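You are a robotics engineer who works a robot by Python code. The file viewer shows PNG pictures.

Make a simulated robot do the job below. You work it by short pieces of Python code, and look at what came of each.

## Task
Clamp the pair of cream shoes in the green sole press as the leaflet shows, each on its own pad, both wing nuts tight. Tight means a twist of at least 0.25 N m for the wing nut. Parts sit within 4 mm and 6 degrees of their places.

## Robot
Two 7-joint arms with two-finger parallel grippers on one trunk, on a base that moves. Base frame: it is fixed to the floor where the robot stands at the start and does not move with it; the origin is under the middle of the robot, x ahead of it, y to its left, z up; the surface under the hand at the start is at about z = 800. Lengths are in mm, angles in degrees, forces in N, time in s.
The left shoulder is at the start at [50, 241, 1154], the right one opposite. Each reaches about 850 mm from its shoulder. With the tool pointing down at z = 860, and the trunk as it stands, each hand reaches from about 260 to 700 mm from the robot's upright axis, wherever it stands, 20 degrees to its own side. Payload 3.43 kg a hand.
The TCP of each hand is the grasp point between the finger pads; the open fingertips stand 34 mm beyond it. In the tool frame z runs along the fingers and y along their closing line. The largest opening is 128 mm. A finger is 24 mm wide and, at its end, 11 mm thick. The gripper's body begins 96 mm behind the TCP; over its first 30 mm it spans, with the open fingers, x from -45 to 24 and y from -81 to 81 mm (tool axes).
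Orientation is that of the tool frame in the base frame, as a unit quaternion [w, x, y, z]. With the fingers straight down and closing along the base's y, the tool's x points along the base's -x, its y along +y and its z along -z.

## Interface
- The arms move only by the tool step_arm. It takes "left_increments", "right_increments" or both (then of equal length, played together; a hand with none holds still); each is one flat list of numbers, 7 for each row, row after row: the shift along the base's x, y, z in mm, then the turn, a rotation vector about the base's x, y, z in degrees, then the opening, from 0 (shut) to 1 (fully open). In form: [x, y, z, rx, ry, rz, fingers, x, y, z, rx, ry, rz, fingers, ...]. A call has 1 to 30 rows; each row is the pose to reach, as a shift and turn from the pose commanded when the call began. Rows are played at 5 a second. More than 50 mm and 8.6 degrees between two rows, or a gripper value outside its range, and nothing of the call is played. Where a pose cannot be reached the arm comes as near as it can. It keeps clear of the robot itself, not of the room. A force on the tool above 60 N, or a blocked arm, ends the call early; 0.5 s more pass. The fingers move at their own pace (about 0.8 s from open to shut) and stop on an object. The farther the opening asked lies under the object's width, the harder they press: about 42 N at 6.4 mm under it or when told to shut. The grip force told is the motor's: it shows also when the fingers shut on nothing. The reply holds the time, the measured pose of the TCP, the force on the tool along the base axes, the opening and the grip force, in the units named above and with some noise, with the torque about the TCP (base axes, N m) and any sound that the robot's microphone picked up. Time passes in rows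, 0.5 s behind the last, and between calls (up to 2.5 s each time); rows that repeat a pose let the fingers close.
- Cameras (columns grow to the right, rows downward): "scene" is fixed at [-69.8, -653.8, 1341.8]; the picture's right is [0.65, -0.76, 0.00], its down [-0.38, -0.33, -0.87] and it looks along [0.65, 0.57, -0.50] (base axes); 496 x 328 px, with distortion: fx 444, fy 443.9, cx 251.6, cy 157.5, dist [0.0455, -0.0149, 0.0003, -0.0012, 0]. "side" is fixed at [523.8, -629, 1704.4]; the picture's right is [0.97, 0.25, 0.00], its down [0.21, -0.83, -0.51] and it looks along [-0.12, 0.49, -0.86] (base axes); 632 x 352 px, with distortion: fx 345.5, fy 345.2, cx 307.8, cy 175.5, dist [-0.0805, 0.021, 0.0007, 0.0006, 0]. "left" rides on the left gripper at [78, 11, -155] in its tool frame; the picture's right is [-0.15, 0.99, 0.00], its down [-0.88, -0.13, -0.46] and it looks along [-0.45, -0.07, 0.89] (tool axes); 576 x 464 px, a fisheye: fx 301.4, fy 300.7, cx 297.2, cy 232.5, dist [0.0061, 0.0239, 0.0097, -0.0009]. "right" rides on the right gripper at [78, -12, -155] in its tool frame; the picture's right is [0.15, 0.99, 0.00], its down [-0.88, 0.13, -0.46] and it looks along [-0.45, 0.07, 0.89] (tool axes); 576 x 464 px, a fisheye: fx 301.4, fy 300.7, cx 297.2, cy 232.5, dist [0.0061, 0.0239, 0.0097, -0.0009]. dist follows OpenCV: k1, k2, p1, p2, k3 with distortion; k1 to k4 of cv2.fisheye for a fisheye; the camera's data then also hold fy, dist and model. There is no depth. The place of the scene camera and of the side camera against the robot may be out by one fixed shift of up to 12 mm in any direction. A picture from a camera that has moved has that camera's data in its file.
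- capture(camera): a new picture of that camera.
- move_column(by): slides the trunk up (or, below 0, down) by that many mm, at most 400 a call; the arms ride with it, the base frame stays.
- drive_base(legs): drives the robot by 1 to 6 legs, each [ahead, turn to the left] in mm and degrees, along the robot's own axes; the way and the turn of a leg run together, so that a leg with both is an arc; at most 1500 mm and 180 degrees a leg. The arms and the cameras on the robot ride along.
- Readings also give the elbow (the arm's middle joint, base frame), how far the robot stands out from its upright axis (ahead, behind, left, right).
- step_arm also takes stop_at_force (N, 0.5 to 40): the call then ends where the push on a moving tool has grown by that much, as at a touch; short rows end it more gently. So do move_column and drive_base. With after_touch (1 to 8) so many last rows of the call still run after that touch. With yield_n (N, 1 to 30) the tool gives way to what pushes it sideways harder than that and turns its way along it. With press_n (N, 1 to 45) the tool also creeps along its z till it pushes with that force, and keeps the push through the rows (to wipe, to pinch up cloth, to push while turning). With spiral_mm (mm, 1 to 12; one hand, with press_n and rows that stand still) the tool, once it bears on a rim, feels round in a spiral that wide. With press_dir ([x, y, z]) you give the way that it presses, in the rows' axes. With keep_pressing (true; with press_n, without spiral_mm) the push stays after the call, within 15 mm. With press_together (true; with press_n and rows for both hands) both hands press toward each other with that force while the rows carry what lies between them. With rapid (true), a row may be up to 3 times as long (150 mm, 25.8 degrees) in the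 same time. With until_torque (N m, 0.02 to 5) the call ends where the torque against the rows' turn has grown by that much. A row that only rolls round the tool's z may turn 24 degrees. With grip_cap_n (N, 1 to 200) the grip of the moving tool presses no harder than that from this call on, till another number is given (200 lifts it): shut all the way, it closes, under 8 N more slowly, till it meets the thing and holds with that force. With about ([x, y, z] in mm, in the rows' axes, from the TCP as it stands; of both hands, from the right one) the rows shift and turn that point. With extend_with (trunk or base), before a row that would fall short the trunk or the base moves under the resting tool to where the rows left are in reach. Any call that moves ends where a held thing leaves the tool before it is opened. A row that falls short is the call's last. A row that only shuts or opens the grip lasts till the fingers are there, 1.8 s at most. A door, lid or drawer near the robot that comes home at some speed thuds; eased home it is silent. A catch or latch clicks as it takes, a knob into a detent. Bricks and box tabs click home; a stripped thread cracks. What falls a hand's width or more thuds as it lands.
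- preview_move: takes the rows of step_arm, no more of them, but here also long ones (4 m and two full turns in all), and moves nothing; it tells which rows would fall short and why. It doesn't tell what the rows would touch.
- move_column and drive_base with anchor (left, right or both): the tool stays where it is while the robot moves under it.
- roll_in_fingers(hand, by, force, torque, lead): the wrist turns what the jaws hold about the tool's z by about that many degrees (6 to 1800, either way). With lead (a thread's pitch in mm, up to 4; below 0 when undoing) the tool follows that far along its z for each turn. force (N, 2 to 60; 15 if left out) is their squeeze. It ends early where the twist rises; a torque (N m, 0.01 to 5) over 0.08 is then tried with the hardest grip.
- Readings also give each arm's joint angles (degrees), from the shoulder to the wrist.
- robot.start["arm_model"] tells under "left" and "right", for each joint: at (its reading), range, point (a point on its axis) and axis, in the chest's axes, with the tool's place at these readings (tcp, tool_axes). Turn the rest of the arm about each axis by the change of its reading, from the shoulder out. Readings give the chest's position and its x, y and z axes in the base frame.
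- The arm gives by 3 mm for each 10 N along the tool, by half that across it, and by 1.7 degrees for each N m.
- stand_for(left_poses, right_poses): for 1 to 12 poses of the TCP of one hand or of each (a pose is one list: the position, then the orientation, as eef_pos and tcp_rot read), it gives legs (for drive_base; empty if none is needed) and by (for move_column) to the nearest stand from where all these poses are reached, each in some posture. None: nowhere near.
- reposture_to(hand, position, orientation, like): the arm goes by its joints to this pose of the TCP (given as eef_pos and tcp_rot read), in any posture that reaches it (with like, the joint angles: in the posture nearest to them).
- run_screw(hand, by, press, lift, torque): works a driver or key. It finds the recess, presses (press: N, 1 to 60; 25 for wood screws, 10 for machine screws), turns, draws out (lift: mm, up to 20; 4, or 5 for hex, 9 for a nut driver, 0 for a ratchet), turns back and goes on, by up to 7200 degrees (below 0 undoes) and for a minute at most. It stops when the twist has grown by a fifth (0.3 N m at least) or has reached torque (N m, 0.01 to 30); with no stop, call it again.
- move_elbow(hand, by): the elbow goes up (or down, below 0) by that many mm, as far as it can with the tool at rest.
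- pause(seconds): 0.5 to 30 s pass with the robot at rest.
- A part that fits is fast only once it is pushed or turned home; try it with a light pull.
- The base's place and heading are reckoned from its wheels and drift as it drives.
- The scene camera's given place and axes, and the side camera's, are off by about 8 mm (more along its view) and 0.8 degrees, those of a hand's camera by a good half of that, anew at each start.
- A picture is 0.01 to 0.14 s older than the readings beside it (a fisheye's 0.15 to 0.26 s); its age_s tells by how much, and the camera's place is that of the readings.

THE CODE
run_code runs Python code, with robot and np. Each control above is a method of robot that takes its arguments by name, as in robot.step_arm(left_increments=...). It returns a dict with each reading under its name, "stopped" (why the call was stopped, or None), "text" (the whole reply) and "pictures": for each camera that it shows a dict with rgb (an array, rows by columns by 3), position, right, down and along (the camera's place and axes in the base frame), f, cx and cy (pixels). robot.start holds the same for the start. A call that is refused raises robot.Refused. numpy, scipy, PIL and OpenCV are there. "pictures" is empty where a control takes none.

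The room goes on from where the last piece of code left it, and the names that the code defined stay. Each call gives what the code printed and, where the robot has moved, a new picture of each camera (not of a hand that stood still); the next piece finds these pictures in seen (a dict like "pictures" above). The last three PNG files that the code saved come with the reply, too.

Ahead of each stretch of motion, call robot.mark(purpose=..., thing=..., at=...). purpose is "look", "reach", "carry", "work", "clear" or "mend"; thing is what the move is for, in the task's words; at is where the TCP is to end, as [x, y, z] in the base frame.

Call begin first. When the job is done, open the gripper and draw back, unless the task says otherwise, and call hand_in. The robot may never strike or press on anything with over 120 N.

Request:
begin()

```text
The code runs in /workdir/runs/start0.
clock: 0.0
left_eef_pos: [441.5, 18.7, 1149.7]
left_tcp_rot: [0.0, 0.0, 1.0, -0.001]
left_force: [0.2, -0.5, -0.8]
left_moment: [0.0, 0.0, -0.01]
left_gripper_width: 128.0
left_gripper_force: 0.0
left_joint angles: [115.0, 10.8, -81.5, 76.0, 111.6, -107.8, 70.6]
left_elbow: [327.5, 280.3, 1283.6]
right_eef_pos: [316.7, -305.9, 1161.8]
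right_tcp_rot: [0.0, 0.0, 1.0, 0.0]
right_force: [-0.4, -0.3, -0.1]
right_moment: [0.0, -0.03, 0.0]
right_gripper_width: 127.8
right_gripper_force: 0.1
right_joint angles: [-0.1, 130.5, 28.3, 113.8, -42.2, 93.8, -143.9]
right_elbow: [65.8, -471.7, 1362.6]
trunk travel left (down, up): [-325.0, 76.0]
robot x, y, heading: [-0.9, -0.1, 0.0]
stands out: [485.0, 280.0, 344.0, 546.0]
chest position: [-0.6, 0.6, 1154.3]
chest axes: [[1.0, 0.0, 0.0], [0.0, 1.0, 0.0], [0.0, 0.0, 1.0]]
at 0 s; pictures: scene, right, left, side
```

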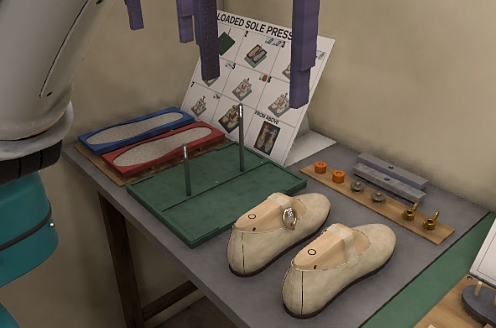

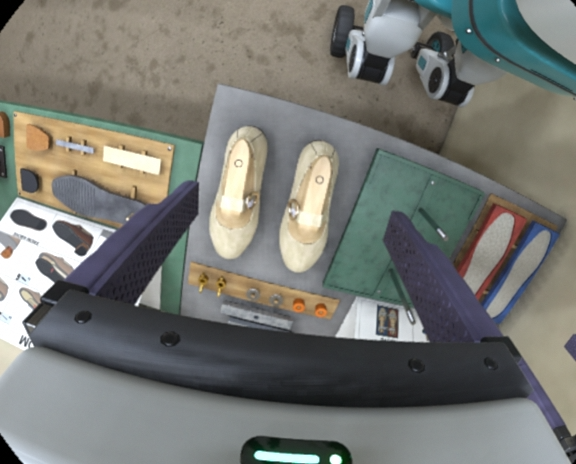

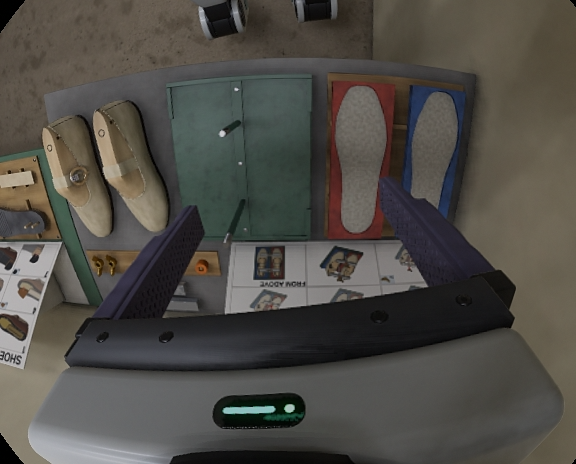

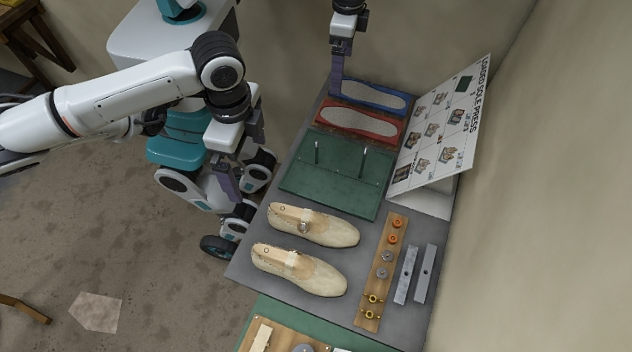

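```python
import cv2, os
from PIL import Image
P=robot.start['pictures']
print(robot.start.keys())
for k,v in P.items():
    print(k,{a:b for a,b in v.items() if a!='rgb'})
def save(name,img,box=None,s=3):
    if box is not None:
        x0,y0,x1,y1=box; img=img[y0:y1,x0:x1]
    img=cv2.resize(img,None,fx=s,fy=s,interpolation=cv2.INTER_CUBIC)
    Image.fromarray(img).save(name)
save('a.png',P['scene']['rgb'],(170,0,350,175),6)
save('b.png',P['side']['rgb'],(370,40,510,220),6)
save('c.png',P['left']['rgb'],(200,220,450,330),5)
print(os.getcwd(), os.listdir('.'))
print(robot.start['arm_model'])
```

```text
dict_keys(['stopped', 'text', 'clock', 'left_eef_pos', 'left_tcp_rot', 'left_force', 'left_moment', 'left_gripper_width', 'left_gripper_force', 'left_joint angles', 'left_elbow', 'right_eef_pos', 'right_tcp_rot', 'right_force', 'right_moment', 'right_gripper_width', 'right_gripper_force', 'right_joint angles', 'right_elbow', 'trunk travel left (down, up)', 'robot x, y, heading', 'stands out', 'chest position', 'chest axes', 'pictures', 'arm_model'])
scene {'position': array([ -69.8, -653.8, 1341.8]), 'right': array([ 0.6547, -0.7559,  0.    ]), 'down': array([-0.3782, -0.3276, -0.8658]), 'along': array([ 0.6544,  0.5669, -0.5004]), 'f': 444.0, 'cx': 251.6, 'cy': 157.5, 'fy': 443.9, 'dist': array([ 0.0455, -0.0149,  0.0003, -0.0012,  0.    ]), 'model': 'radial', 'age_s': 0.033}
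right {'position': array([ 239.4, -316.7, 1315.9]), 'right': array([-0.1456,  0.9894, -0.0014]), 'down': array([0.8802, 0.1302, 0.4563]), 'along': array([ 0.4516,  0.0652, -0.8899]), 'f': 301.4, 'cx': 297.2, 'cy': 232.5, 'fy': 300.7, 'dist': array([ 0.0061,  0.0239,  0.0097, -0.0009]), 'model': 'fisheye', 'age_s': 0.253}
left {'position': array([ 363.5,   30.9, 1304.3]), 'right': array([ 1.447e-01,  9.894e-01, -2.000e-04]), 'down': array([ 0.8805, -0.1287,  0.456 ]), 'along': array([ 0.4513, -0.0662, -0.8899]), 'f': 301.4, 'cx': 297.2, 'cy': 232.5, 'fy': 300.7, 'dist': array([ 0.0061,  0.0239,  0.0097, -0.0009]), 'model': 'fisheye', 'age_s': 0.214}
side {'position': array([ 523.8, -629. , 1704.4]), 'right': array([0.9695, 0.2451, 0.    ]), 'down': array([ 0.211 , -0.8346, -0.5088]), 'along': array([-0.1247,  0.4933, -0.8609]), 'f': 345.5, 'cx': 307.8, 'cy': 175.5, 'fy': 345.2, 'dist': array([-0.0805,  0.021 ,  0.0007,  0.0006,  0.    ]), 'model': 'radial', 'age_s': 0.039}
/workdir/runs/start0 ['now.json', '.link', '.new', 'a.png', '.mark', 'c.png', '.shown', 'printed.txt', 'pics', 'b.png']
{'left': {'at': [114.95, 10.84, -81.5, 76.05, 111.62, -107.77, 70.61], 'range': [[-66.0, 170.0], [-23.0, 147.0], [-147.0, 147.0], [2.0, 144.0], [-164.0, 164.0], [-115.0, 115.0], [-172.0, 172.0]], 'point': [[50.0, 176.7, 0.0], [50.0, 241.1, 0.0], [132.8, 258.6, 38.5], [328.2, 280.0, 132.7], [375.5, 202.2, 169.1], [440.3, 19.1, 231.5], [440.3, 19.1, 176.5]], 'axis': [[0.0, -1.0, 0.0], [-0.4218, 0.0, 0.9067], [-0.8905, -0.188, -0.4143], [0.4424, -0.1452, -0.885], [-0.3178, 0.8974, -0.3061], [-0.9426, -0.3339, 0.0], [-0.0003, 0.0009, 1.0]], 'slides': [False, False, False, False, False, False, False], 'tcp': [440.4, 18.9, -4.5], 'tool_axes': [[-1.0, -0.002, -0.0003], [-0.002, 1.0, -0.0009],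 [0.0003, -0.0009, -1.0]]}, 'right': {'at': [-0.13, 130.47, 28.29, 113.81, -42.23, 93.77, -143.87], 'range': [[-66.0, 170.0], [-23.0, 147.0], [-147.0, 147.0], [2.0, 144.0], [-164.0, 164.0], [-115.0, 115.0], [-172.0, 172.0]], 'point': [[50.0, -176.8, 0.0], [50.0, -241.2, 0.0], [50.1, -311.9, 60.4], [68.1, -470.8, 208.4], [152.6, -425.7, 229.5], [316.9, -305.7, 243.0], [316.9, -305.7, 188.0]], 'axis': [[0.0, -1.0, 0.0], [-1.0, 0.0, 0.0022], [0.0014, -0.7607, 0.6491], [-0.4725, 0.5715, 0.6709], [0.8057, 0.5886, 0.066], [-0.5899, 0.8075, 0.0003], [0.0001, 0.0004, -1.0]], 'slides': [False, False, False, False, False, False, False], 'tcp': [317.0, -305.6, 7.0], 'tool_axes': [[-1.0, -0.0003, -0.0001], [-0.0003, 1.0, 0.0004], [0.0001, 0.0004, -1.0]]}}
at 0 s; pictures: a.png, b.png, c.png
```

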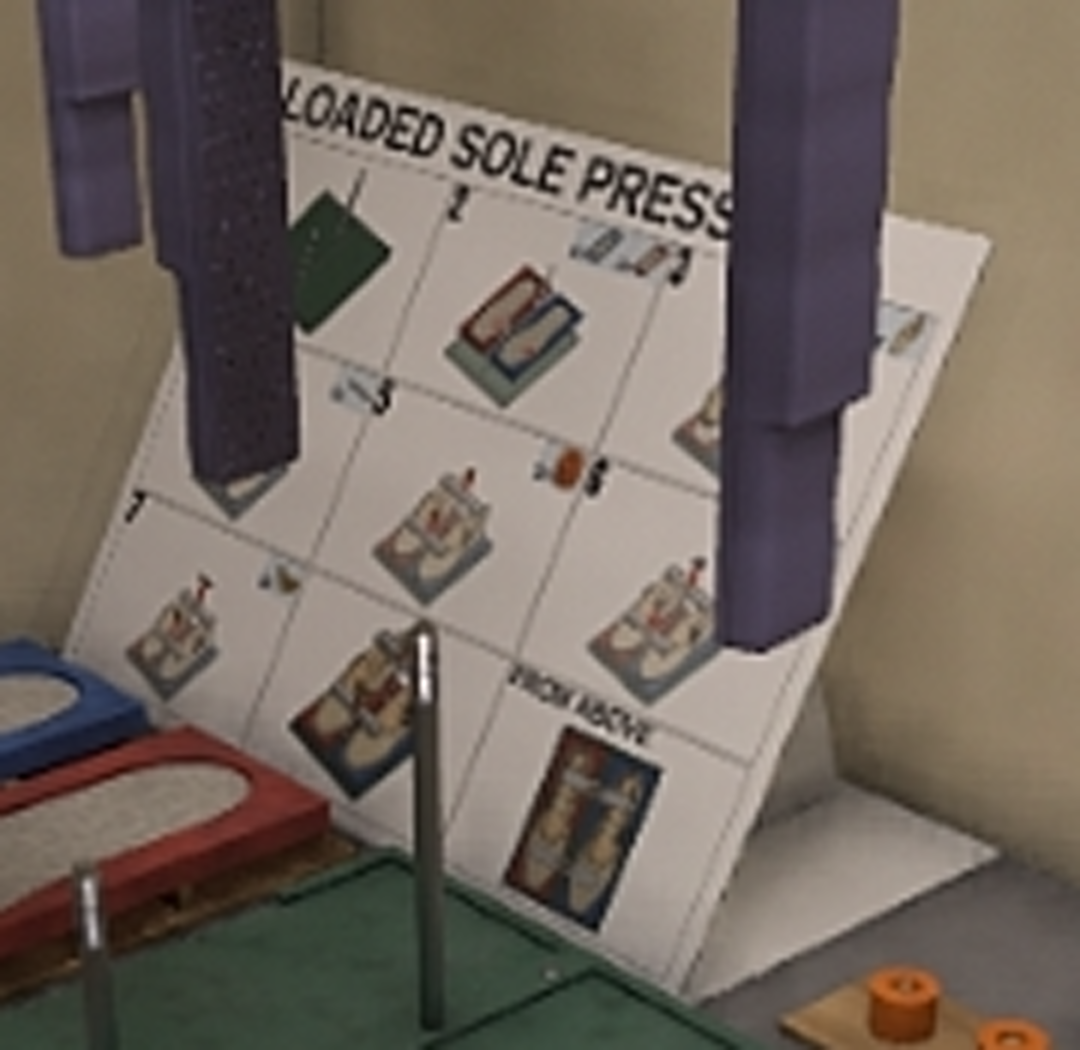

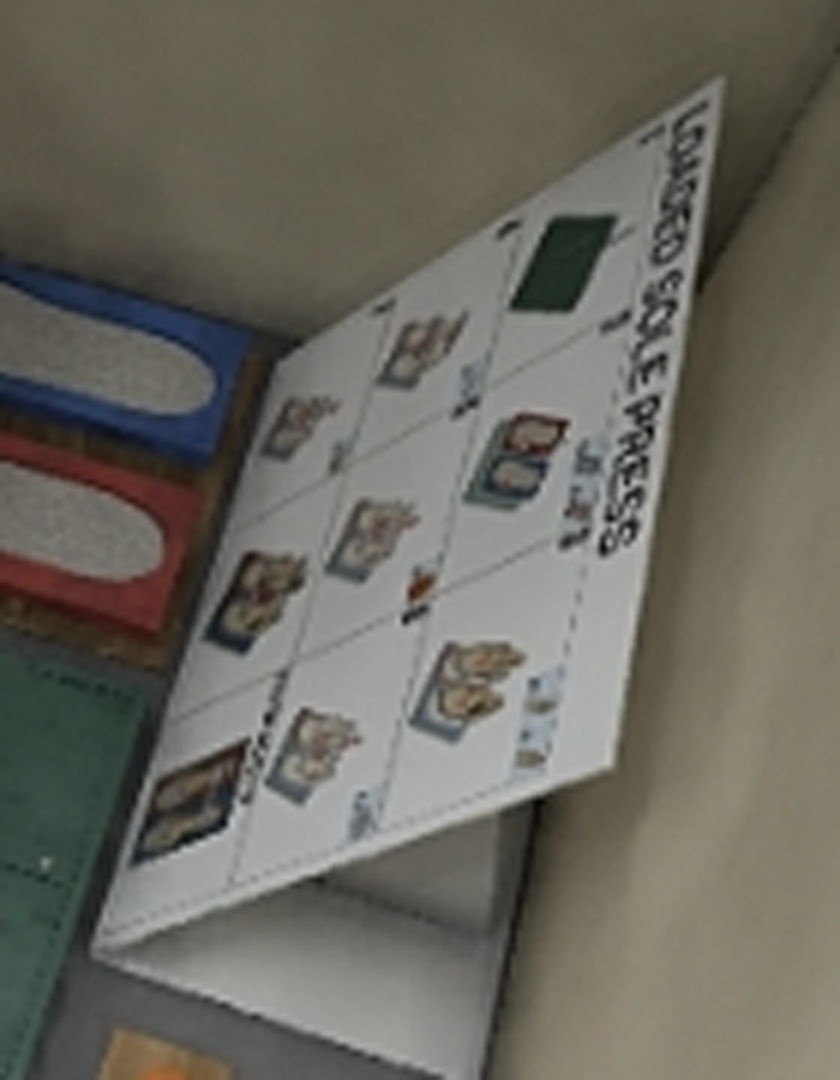

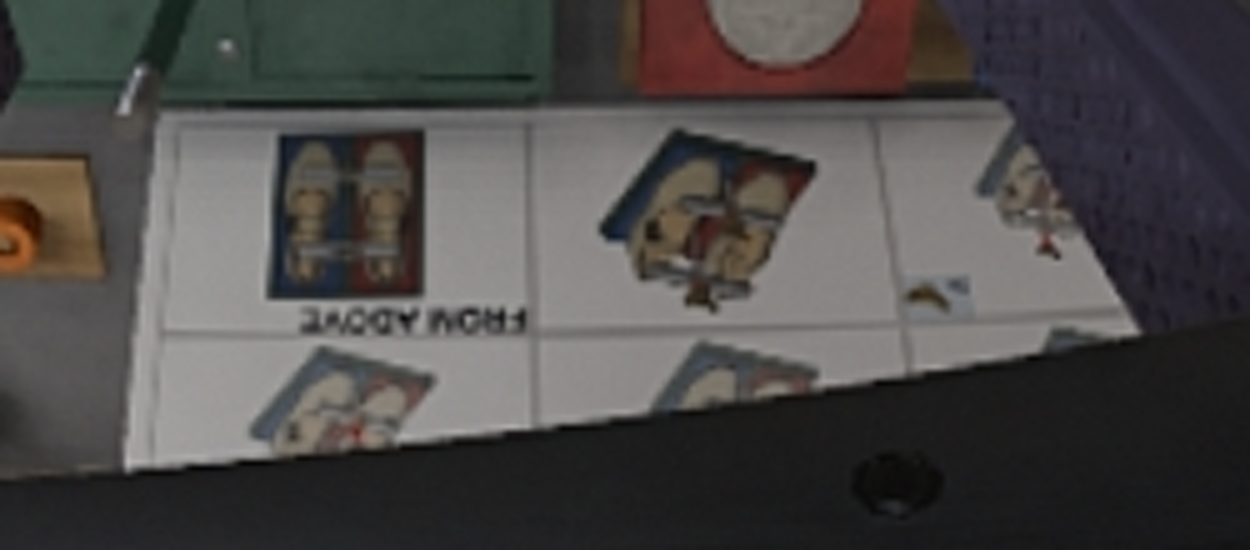

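```python
save('a.png',P['scene']['rgb'],(60,90,496,328),3)
save('b.png',P['side']['rgb'],(220,60,480,352),4)
save('c.png',P['left']['rgb'],(30,60,490,320),3)
```

```text
at 0 s; pictures: a.png, b.png, c.png
```

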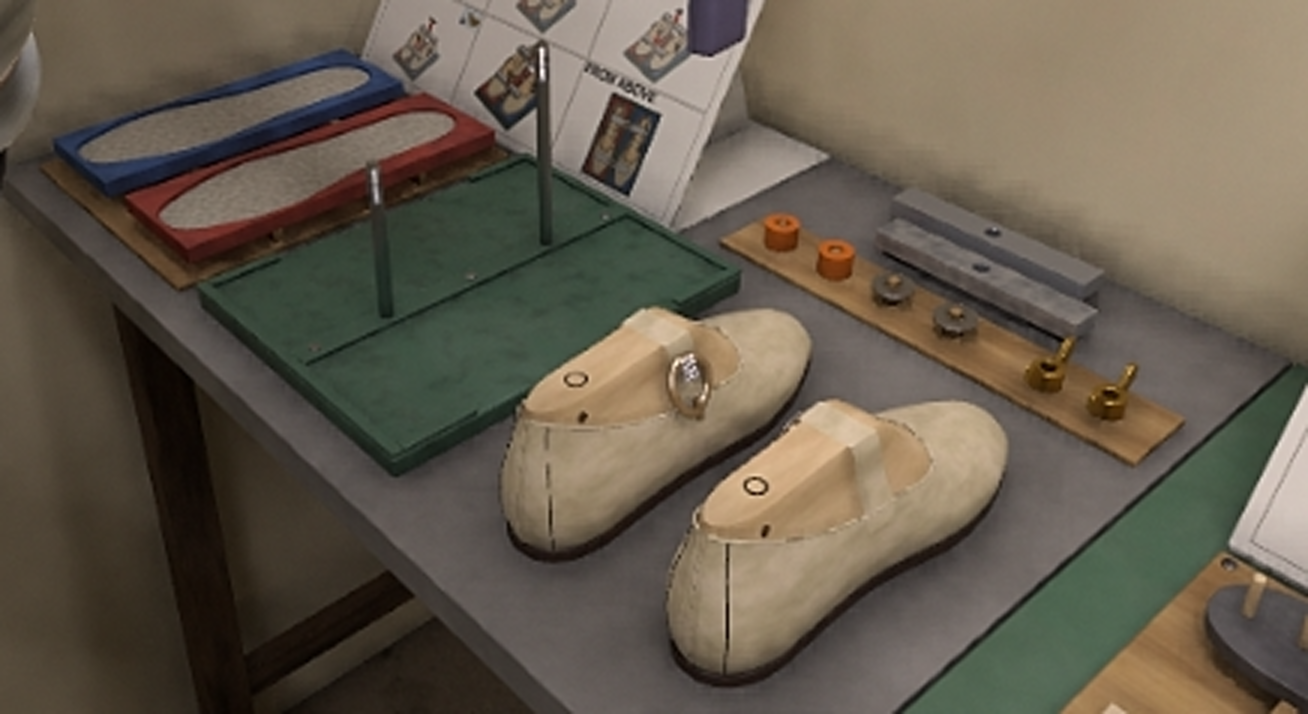

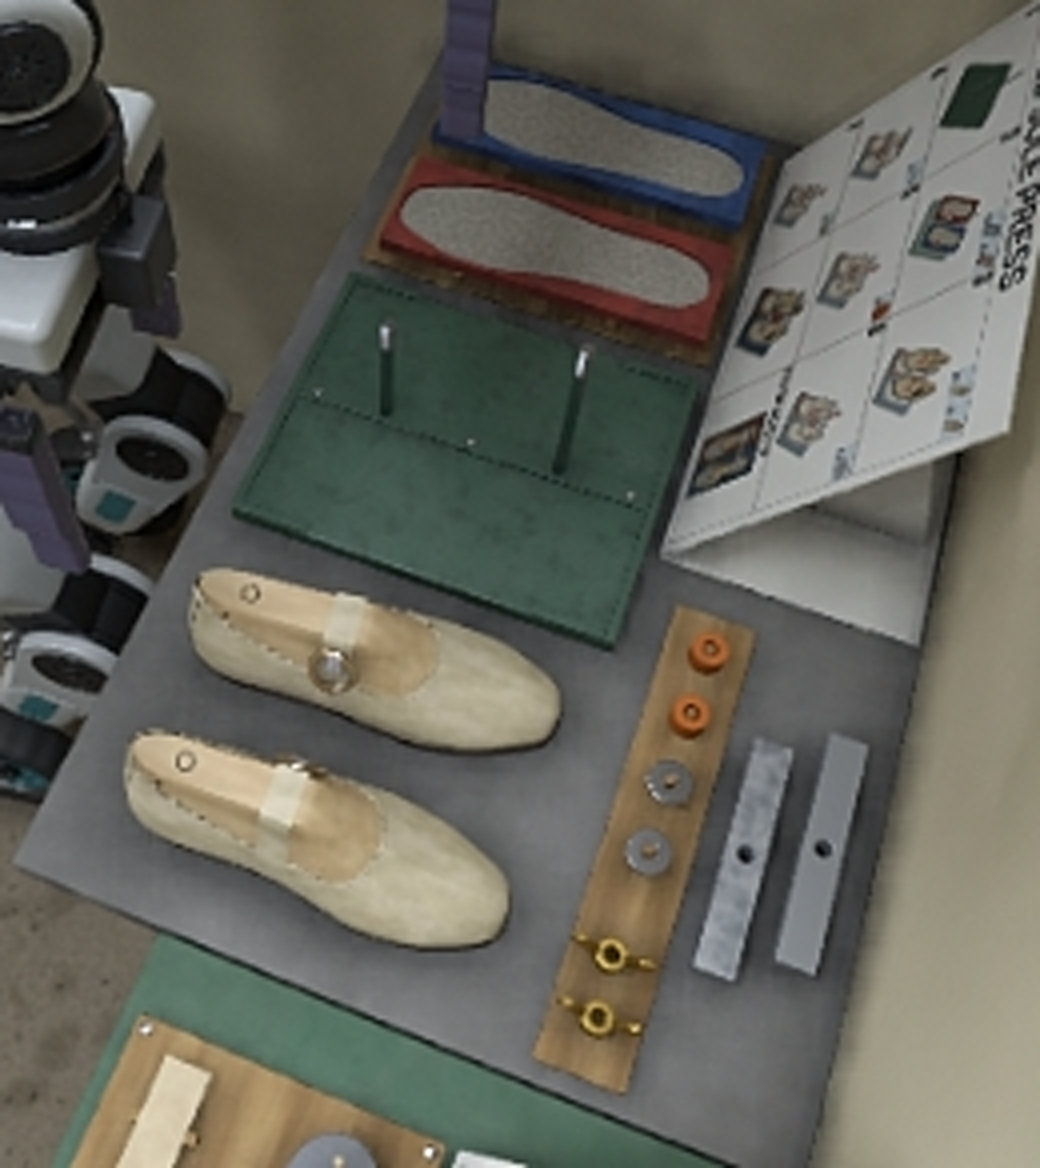

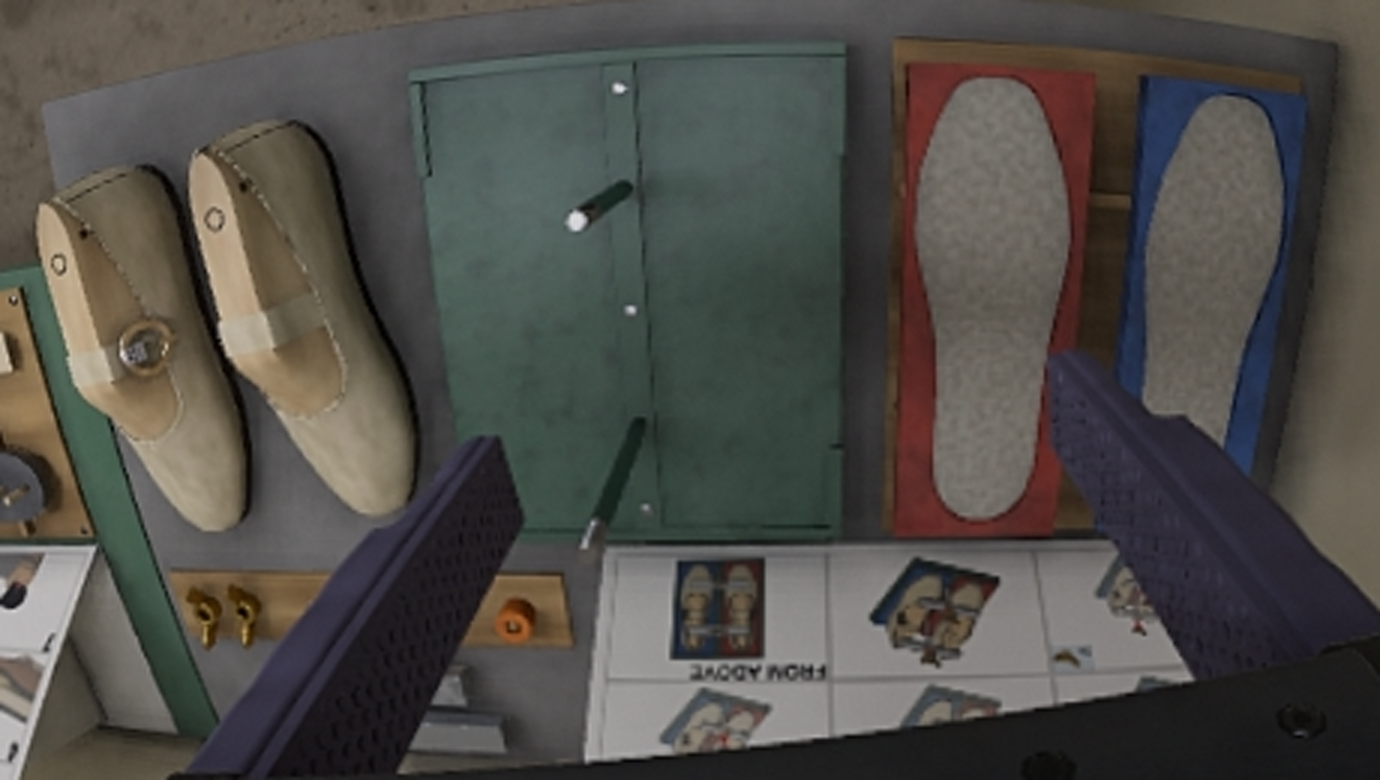

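```python
save('a.png',P['right']['rgb'],(180,110,360,345),5)
save('b.png',P['right']['rgb'],(320,130,576,345),5)
save('c.png',P['scene']['rgb'],(290,140,470,250),7)
```

```text
at 0 s; pictures: a.png, b.png, c.png
```

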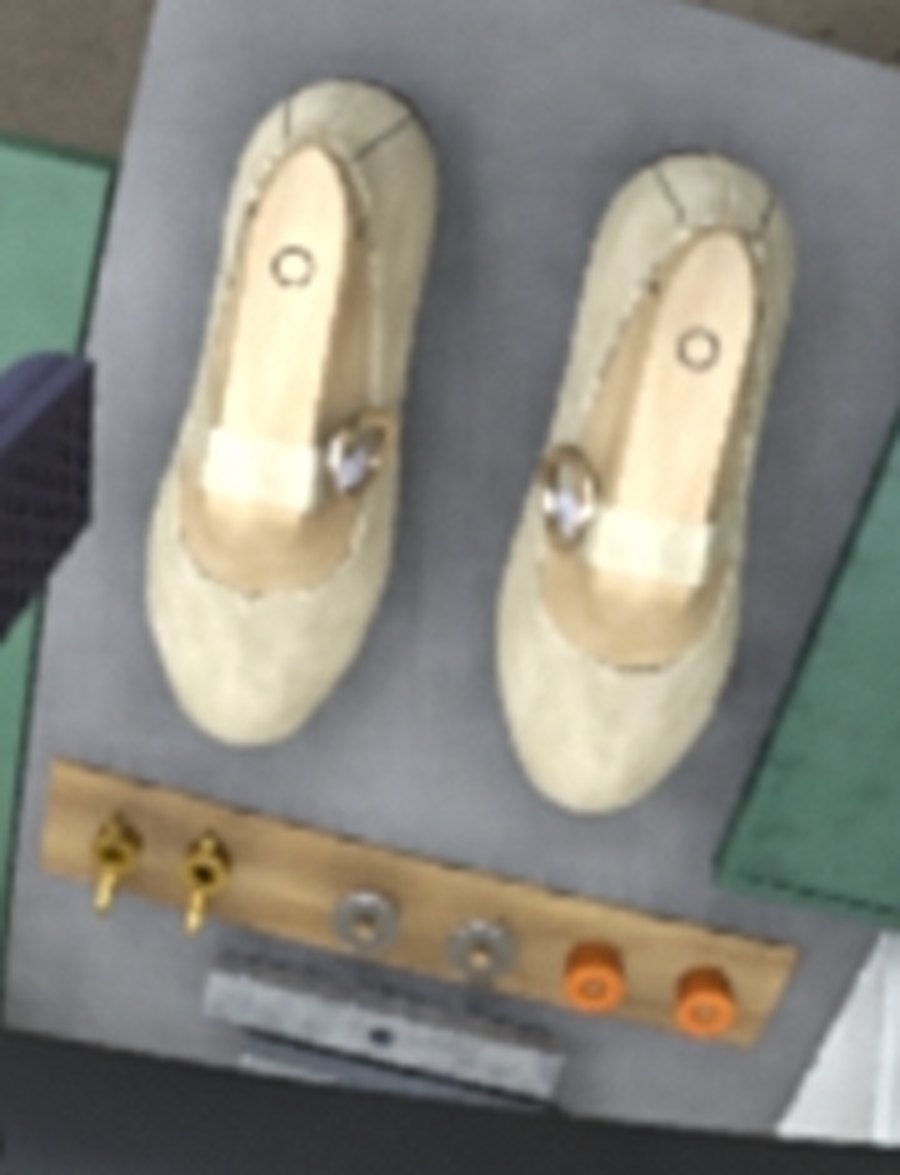

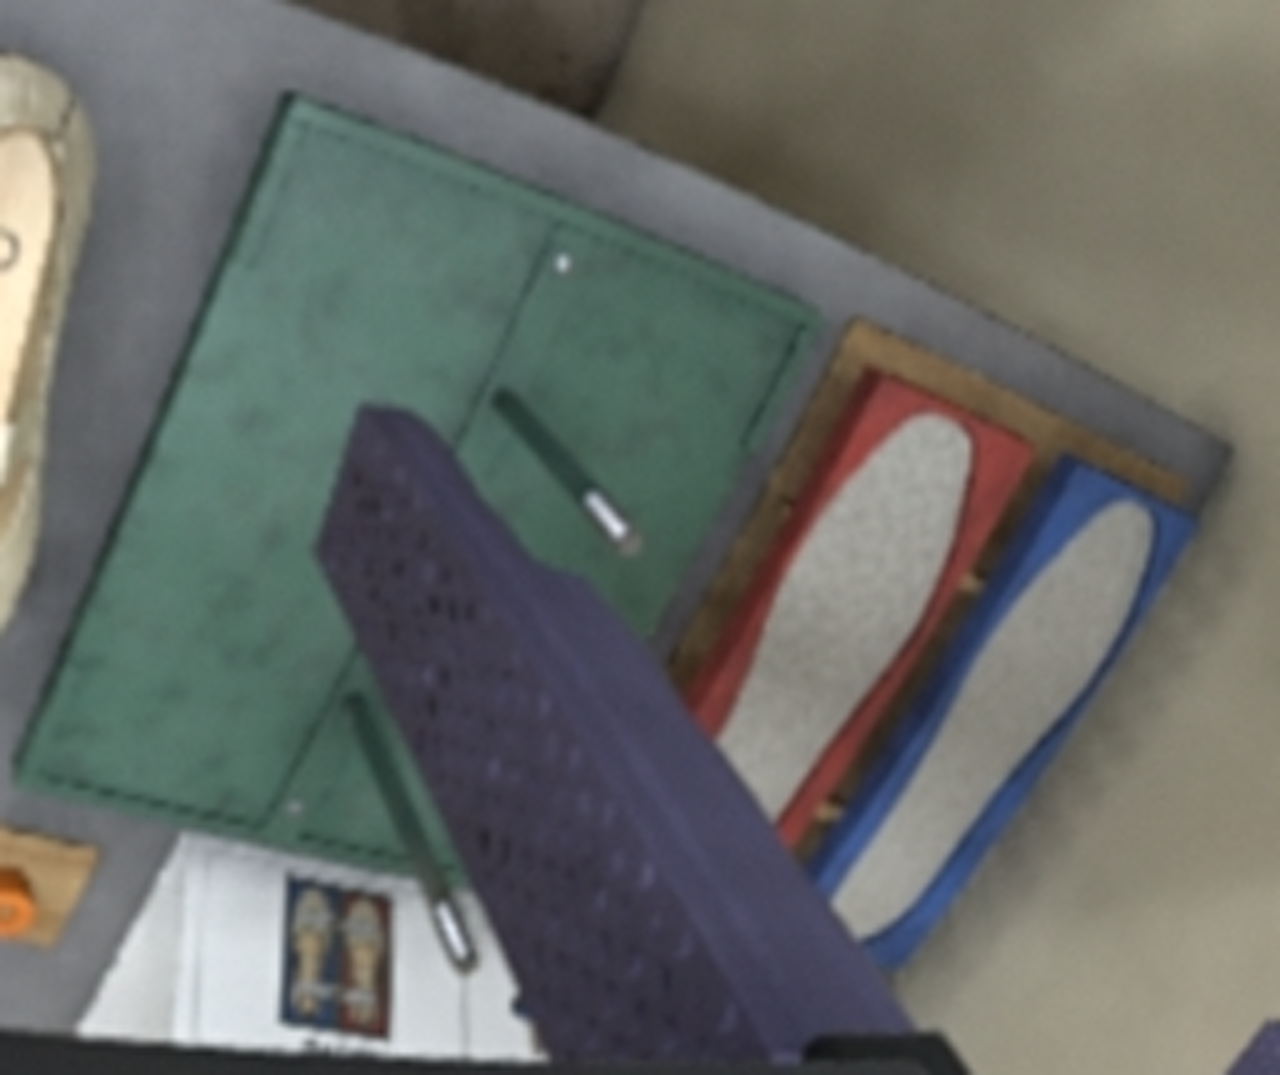

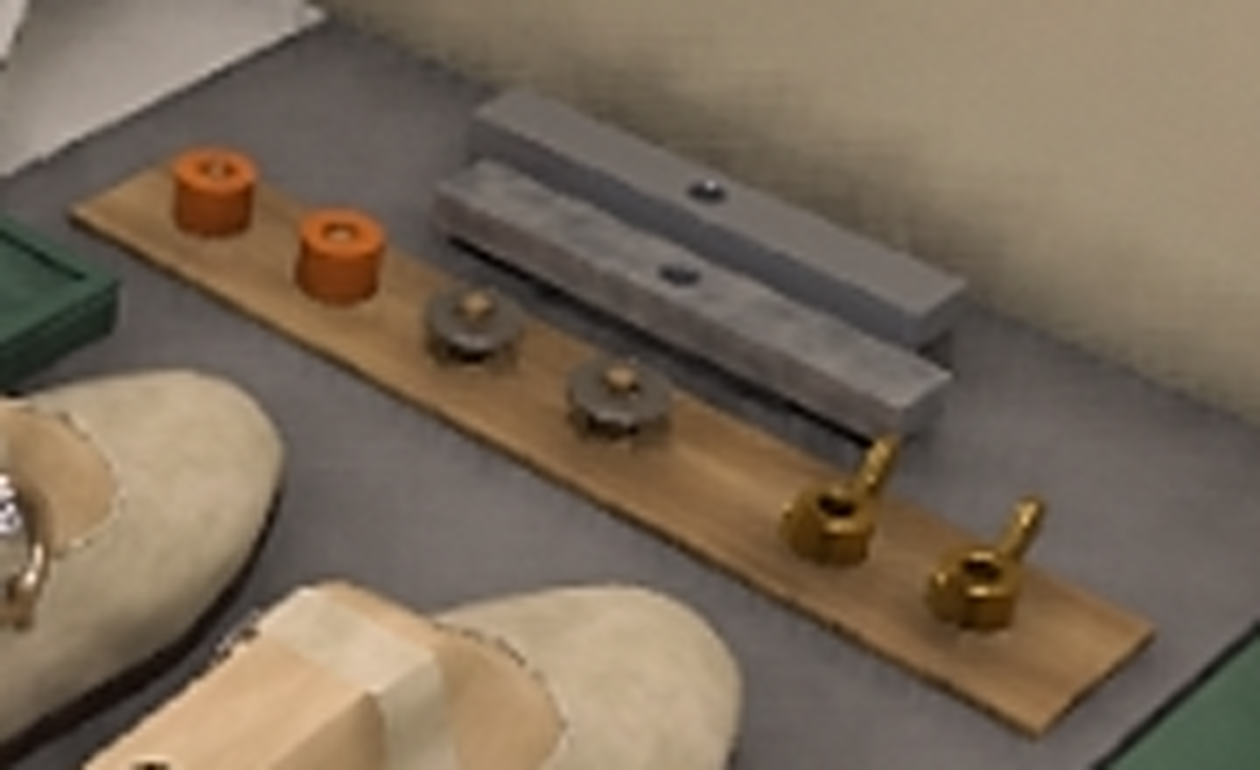

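```python
from scipy.spatial.transform import Rotation as Rot
from scipy.optimize import least_squares
import pickle, time
def camR(c): return np.array([c['right'],c['down'],c['along']],float)  # rows
def K_(c): return np.array([[c['f'],0,c['cx']],[0,c['fy'],c['cy']],[0,0,1.]])
def proj(c,X):
    X=np.atleast_2d(np.array(X,float)); p=(X-np.array(c['position']))@camR(c).T
    d=c['dist']
    if c['model']=='fisheye':
        r=np.hypot(p[:,0],p[:,1]); th=np.arctan2(r,p[:,2])
        td=th*(1+d[0]*th**2+d[1]*th**4+d[2]*th**6+d[3]*th**8)
        s=td/np.maximum(r,1e-9); x=p[:,0]*s; y=p[:,1]*s
    else:
        a=p[:,0]/p[:,2]; b=p[:,1]/p[:,2]; r2=a*a+b*b
        k=1+d[0]*r2+d[1]*r2**2+d[4]*r2**3
        x=a*k+2*d[2]*a*b+d[3]*(r2+2*a*a); y=b*k+d[2]*(r2+2*b*b)+2*d[3]*a*b
    return np.c_[c['f']*x+c['cx'],c['fy']*y+c['cy']]
def ray(c,uv):
    uv=np.atleast_2d(np.array(uv,float)); x=(uv[:,0]-c['cx'])/c['f']; y=(uv[:,1]-c['cy'])/c['fy']; d=c['dist']
    if c['model']=='fisheye':
        td=np.hypot(x,y); th=td.copy()
        for i in range(15):
            f=th*(1+d[0]*th**2+d[1]*th**4+d[2]*th**6+d[3]*th**8)-td
            g=1+3*d[0]*th**2+5*d[1]*th**4+7*d[2]*th**6+9*d[3]*th**8
            th=th-f/g
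        s=np.sin(th)/np.maximum(td,1e-9); p=np.c_[x*s,y*s,np.cos(th)]
    else:
        q=cv2.undistortPoints(uv.reshape(-1,1,2),K_(c),np.array(d,float)).reshape(-1,2)
        p=np.c_[q,np.ones(len(q))]; p/=np.linalg.norm(p,axis=1)[:,None]
    return p@camR(c)
def onz(c,uv,z):
    r=ray(c,uv); o=np.array(c['position']); t=(z-o[2])/r[:,2]
    return o+r*t[:,None]
def tri(obs):
    A=np.zeros((3,3)); b=np.zeros(3)
    for c,uv in obs:
        r=ray(c,uv)[0]; M=np.eye(3)-np.outer(r,r); A+=M; b+=M@np.array(c['position'])
    X=np.linalg.solve(A,b)
    return X,[np.round(proj(c,X)[0]-np.array(uv),1).tolist() for c,uv in obs]
def grab(cam,n=6):
    L=[]; pos=[]
    for i in range(n):
        r=robot.capture(camera=cam); p=r['pictures'][cam]; L.append(p['rgb'].astype(np.float32)); pos.append(p)
    c=dict(pos[-1]); c['rgb']=np.clip(np.mean(L,0),0,255).astype(np.uint8)
    for k in ['position','right','down','along']:
        c[k]=np.mean([q[k] for q in pos],0)
    U,_,Vt=np.linalg.svd(camR(c)); R=U@Vt
    c['right'],c['down'],c['along']=R
    c['r']={k:v for k,v in r.items() if k!='pictures'}
    return c
t=time.time()
r=robot.capture(camera='left'); print(r.keys()); print(r['text'])
V={}
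for cam in ['scene','side','left','right']:
    V[cam+'0']=grab(cam)
print(time.time()-t)
print(V['left0']['r'])
```

```text
dict_keys(['stopped', 'text', 'taken', 'pictures'])
taken
17.05440044403076
{'stopped': None, 'text': 'taken', 'taken': ''}
at 0 s; pictures: none, as the robot has not moved
```

```python
def ortho(c,x0,x1,y0,y1,z,s=2.0,grid=50,gain=1.0):
    # picture: up = +x, left = +y
    xs=np.arange(x1,x0,-1/s); ys=np.arange(y1,y0,-1/s)
    Y,X=np.meshgrid(ys,xs)
    uv=proj(c,np.c_[X.ravel(),Y.ravel(),np.full(X.size,z)]).astype(np.float32)
    im=cv2.remap(c['rgb'],uv[:,0].reshape(X.shape),uv[:,1].reshape(X.shape),cv2.INTER_CUBIC)
    im=np.clip(im*float(gain),0,255).astype(np.uint8)
    if grid:
        for x in np.arange(np.ceil(x0/grid)*grid,x1,grid):
            v=int(round((x1-x)*s)); cv2.line(im,(0,v),(12,v),(255,255,0),1); cv2.putText(im,'%d'%x,(14,v+4),0,0.4,(255,255,0),1)
            for y in np.arange(np.ceil(y0/grid)*grid,y1,grid):
                u=int(round((y1-y)*s)); cv2.drawMarker(im,(u,v),(255,255,0),cv2.MARKER_CROSS,5,1)
        for y in np.arange(np.ceil(y0/grid)*grid,y1,grid):
            u=int(round((y1-y)*s)); cv2.line(im,(u,0),(u,12),(255,255,0),1); cv2.putText(im,'%d'%y,(u-12,24),0,0.4,(255,255,0),1)
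    return im
def out(name,im): Image.fromarray(im).save(name)
out('a.png',ortho(V['left0'],200,800,-480,380,812,1.6,gain=1.3))
out('b.png',ortho(V['right0'],200,800,-480,380,812,1.6))
out('c.png',ortho(V['side0'],200,800,-480,380,812,1.6,gain=1.2))
for k in V: print(k,V[k]['position'],V[k]['along'])
```

```text
scene0 [ -69.8 -653.8 1341.8] [ 0.65442933  0.56686982 -0.50038072]
side0 [ 523.8 -629.  1704.4] [-0.12470333  0.49329035 -0.86087961]
left0 [ 363.5   30.9 1304.3] [ 0.45126471 -0.06618616 -0.88993233]
right0 [ 239.4 -316.7 1315.9] [ 0.4516066   0.06520017 -0.88983168]
at 0 s; pictures: a.png, b.png, c.png
```

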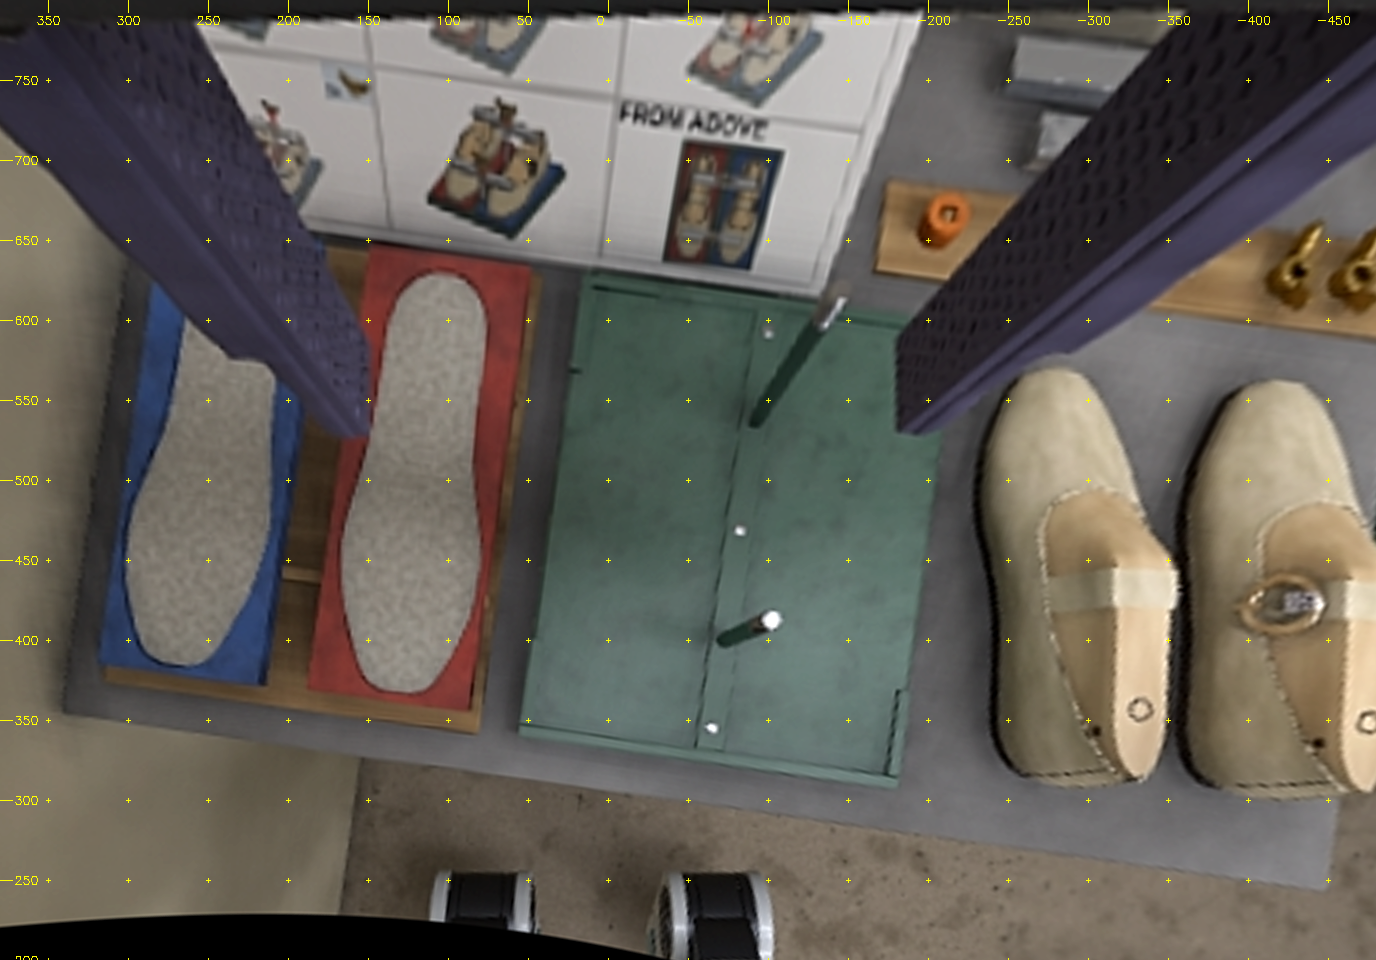

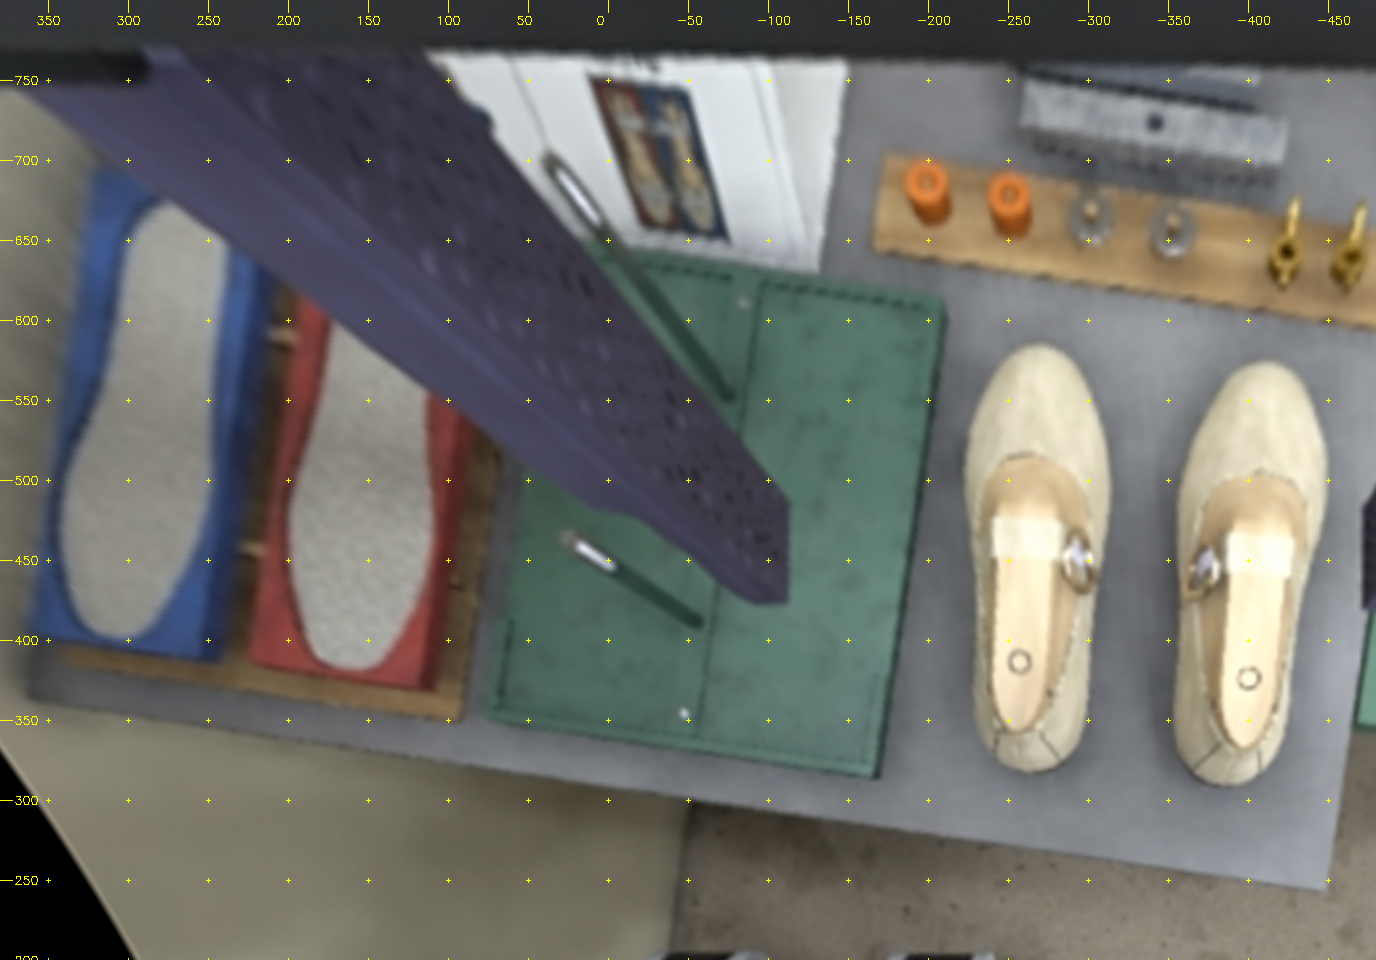

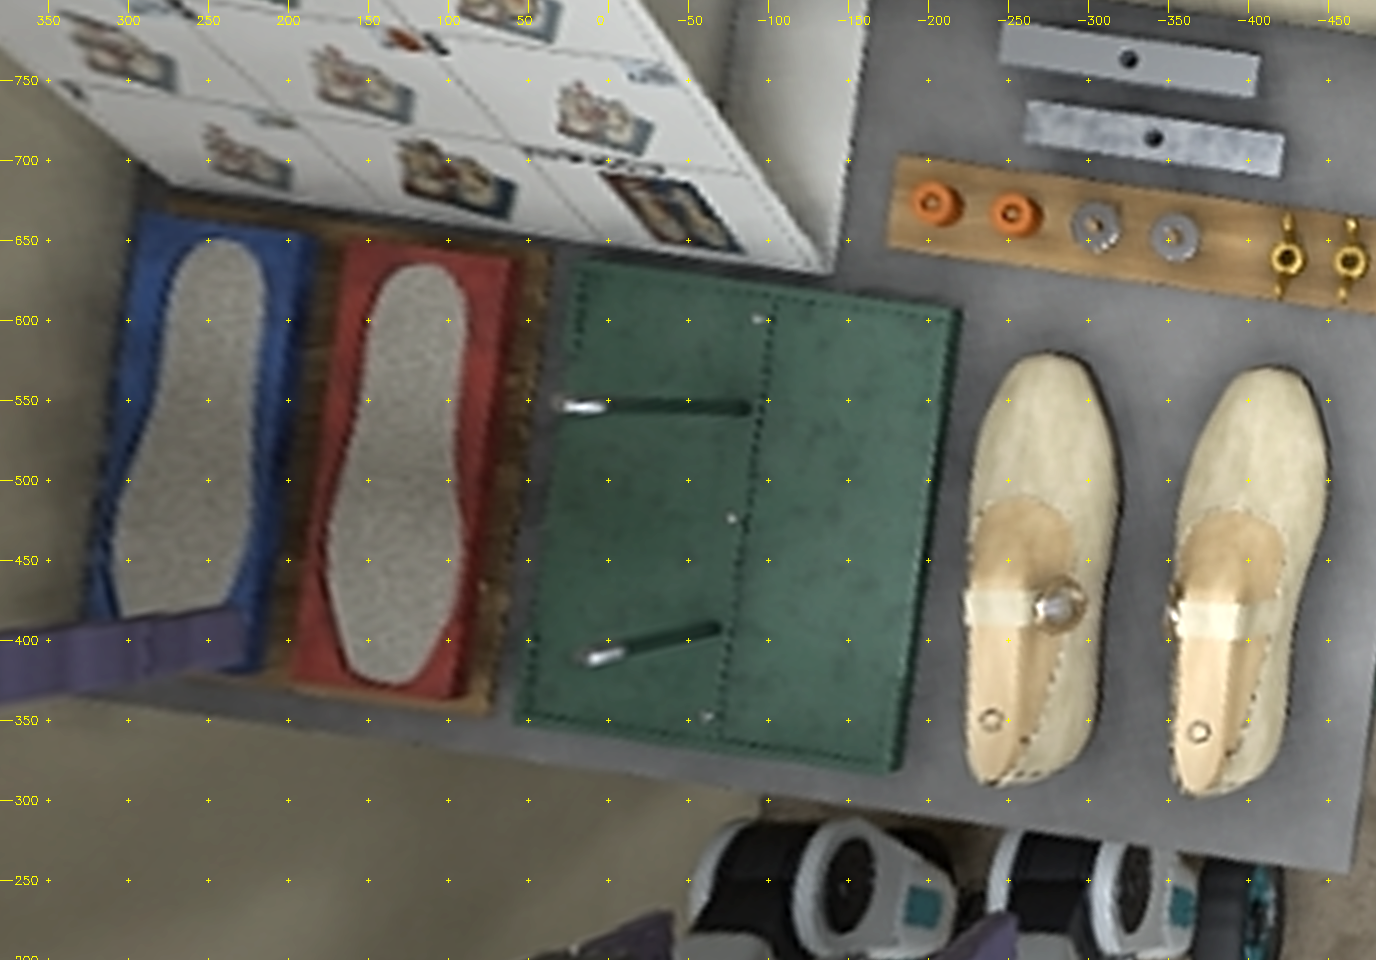

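```python
def crop(c,box,s=6,gain=1.0,step=10,pts=None,lines=None):
    img=c['rgb'] if isinstance(c,dict) else c
    x0,y0,x1,y1=box
    M=np.array([[s,0,-(x0)*s],[0,s,-(y0)*s]],float)   # out pixel (u,v) <-> src x0+u/s
    im=cv2.warpAffine(img,M,(int((x1-x0)*s),int((y1-y0)*s)),flags=cv2.INTER_CUBIC)
    im=np.clip(im*float(gain),0,255).astype(np.uint8)
    if step:
        for x in range(int(np.ceil(x0/step)*step),int(x1),step):
            u=int((x-x0)*s); cv2.line(im,(u,0),(u,8),(255,255,0),1); cv2.putText(im,str(x),(u-10,20),0,0.35,(255,255,0),1)
        for y in range(int(np.ceil(y0/step)*step),int(y1),step):
            v=int((y-y0)*s); cv2.line(im,(0,v),(8,v),(255,255,0),1); cv2.putText(im,str(y),(10,v+4),0,0.35,(255,255,0),1)
    if pts is not None:
        for p in np.atleast_2d(pts):
            cv2.circle(im,(int(round((p[0]-x0)*s*16)),int(round((p[1]-y0)*s*16))),24,(255,0,255),-1,cv2.LINE_AA,4)
    if lines is not None:
        for l in lines:
            q=np.round((np.array(l)-[x0,y0])*s*16).astype(np.int32)
            cv2.polylines(im,[q],False,(0,255,255),1,cv2.LINE_AA,4)
    return im
out('a.png',crop(V['scene0'],(110,0,350,260),5,1.2))
out('b.png',crop(V['side0'],(270,40,510,240),5,1.2))
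out('c.png',crop(V['left0'],(150,60,400,320),5,1.4))
```

```text
at 0 s; pictures: a.png, b.png, c.png
```

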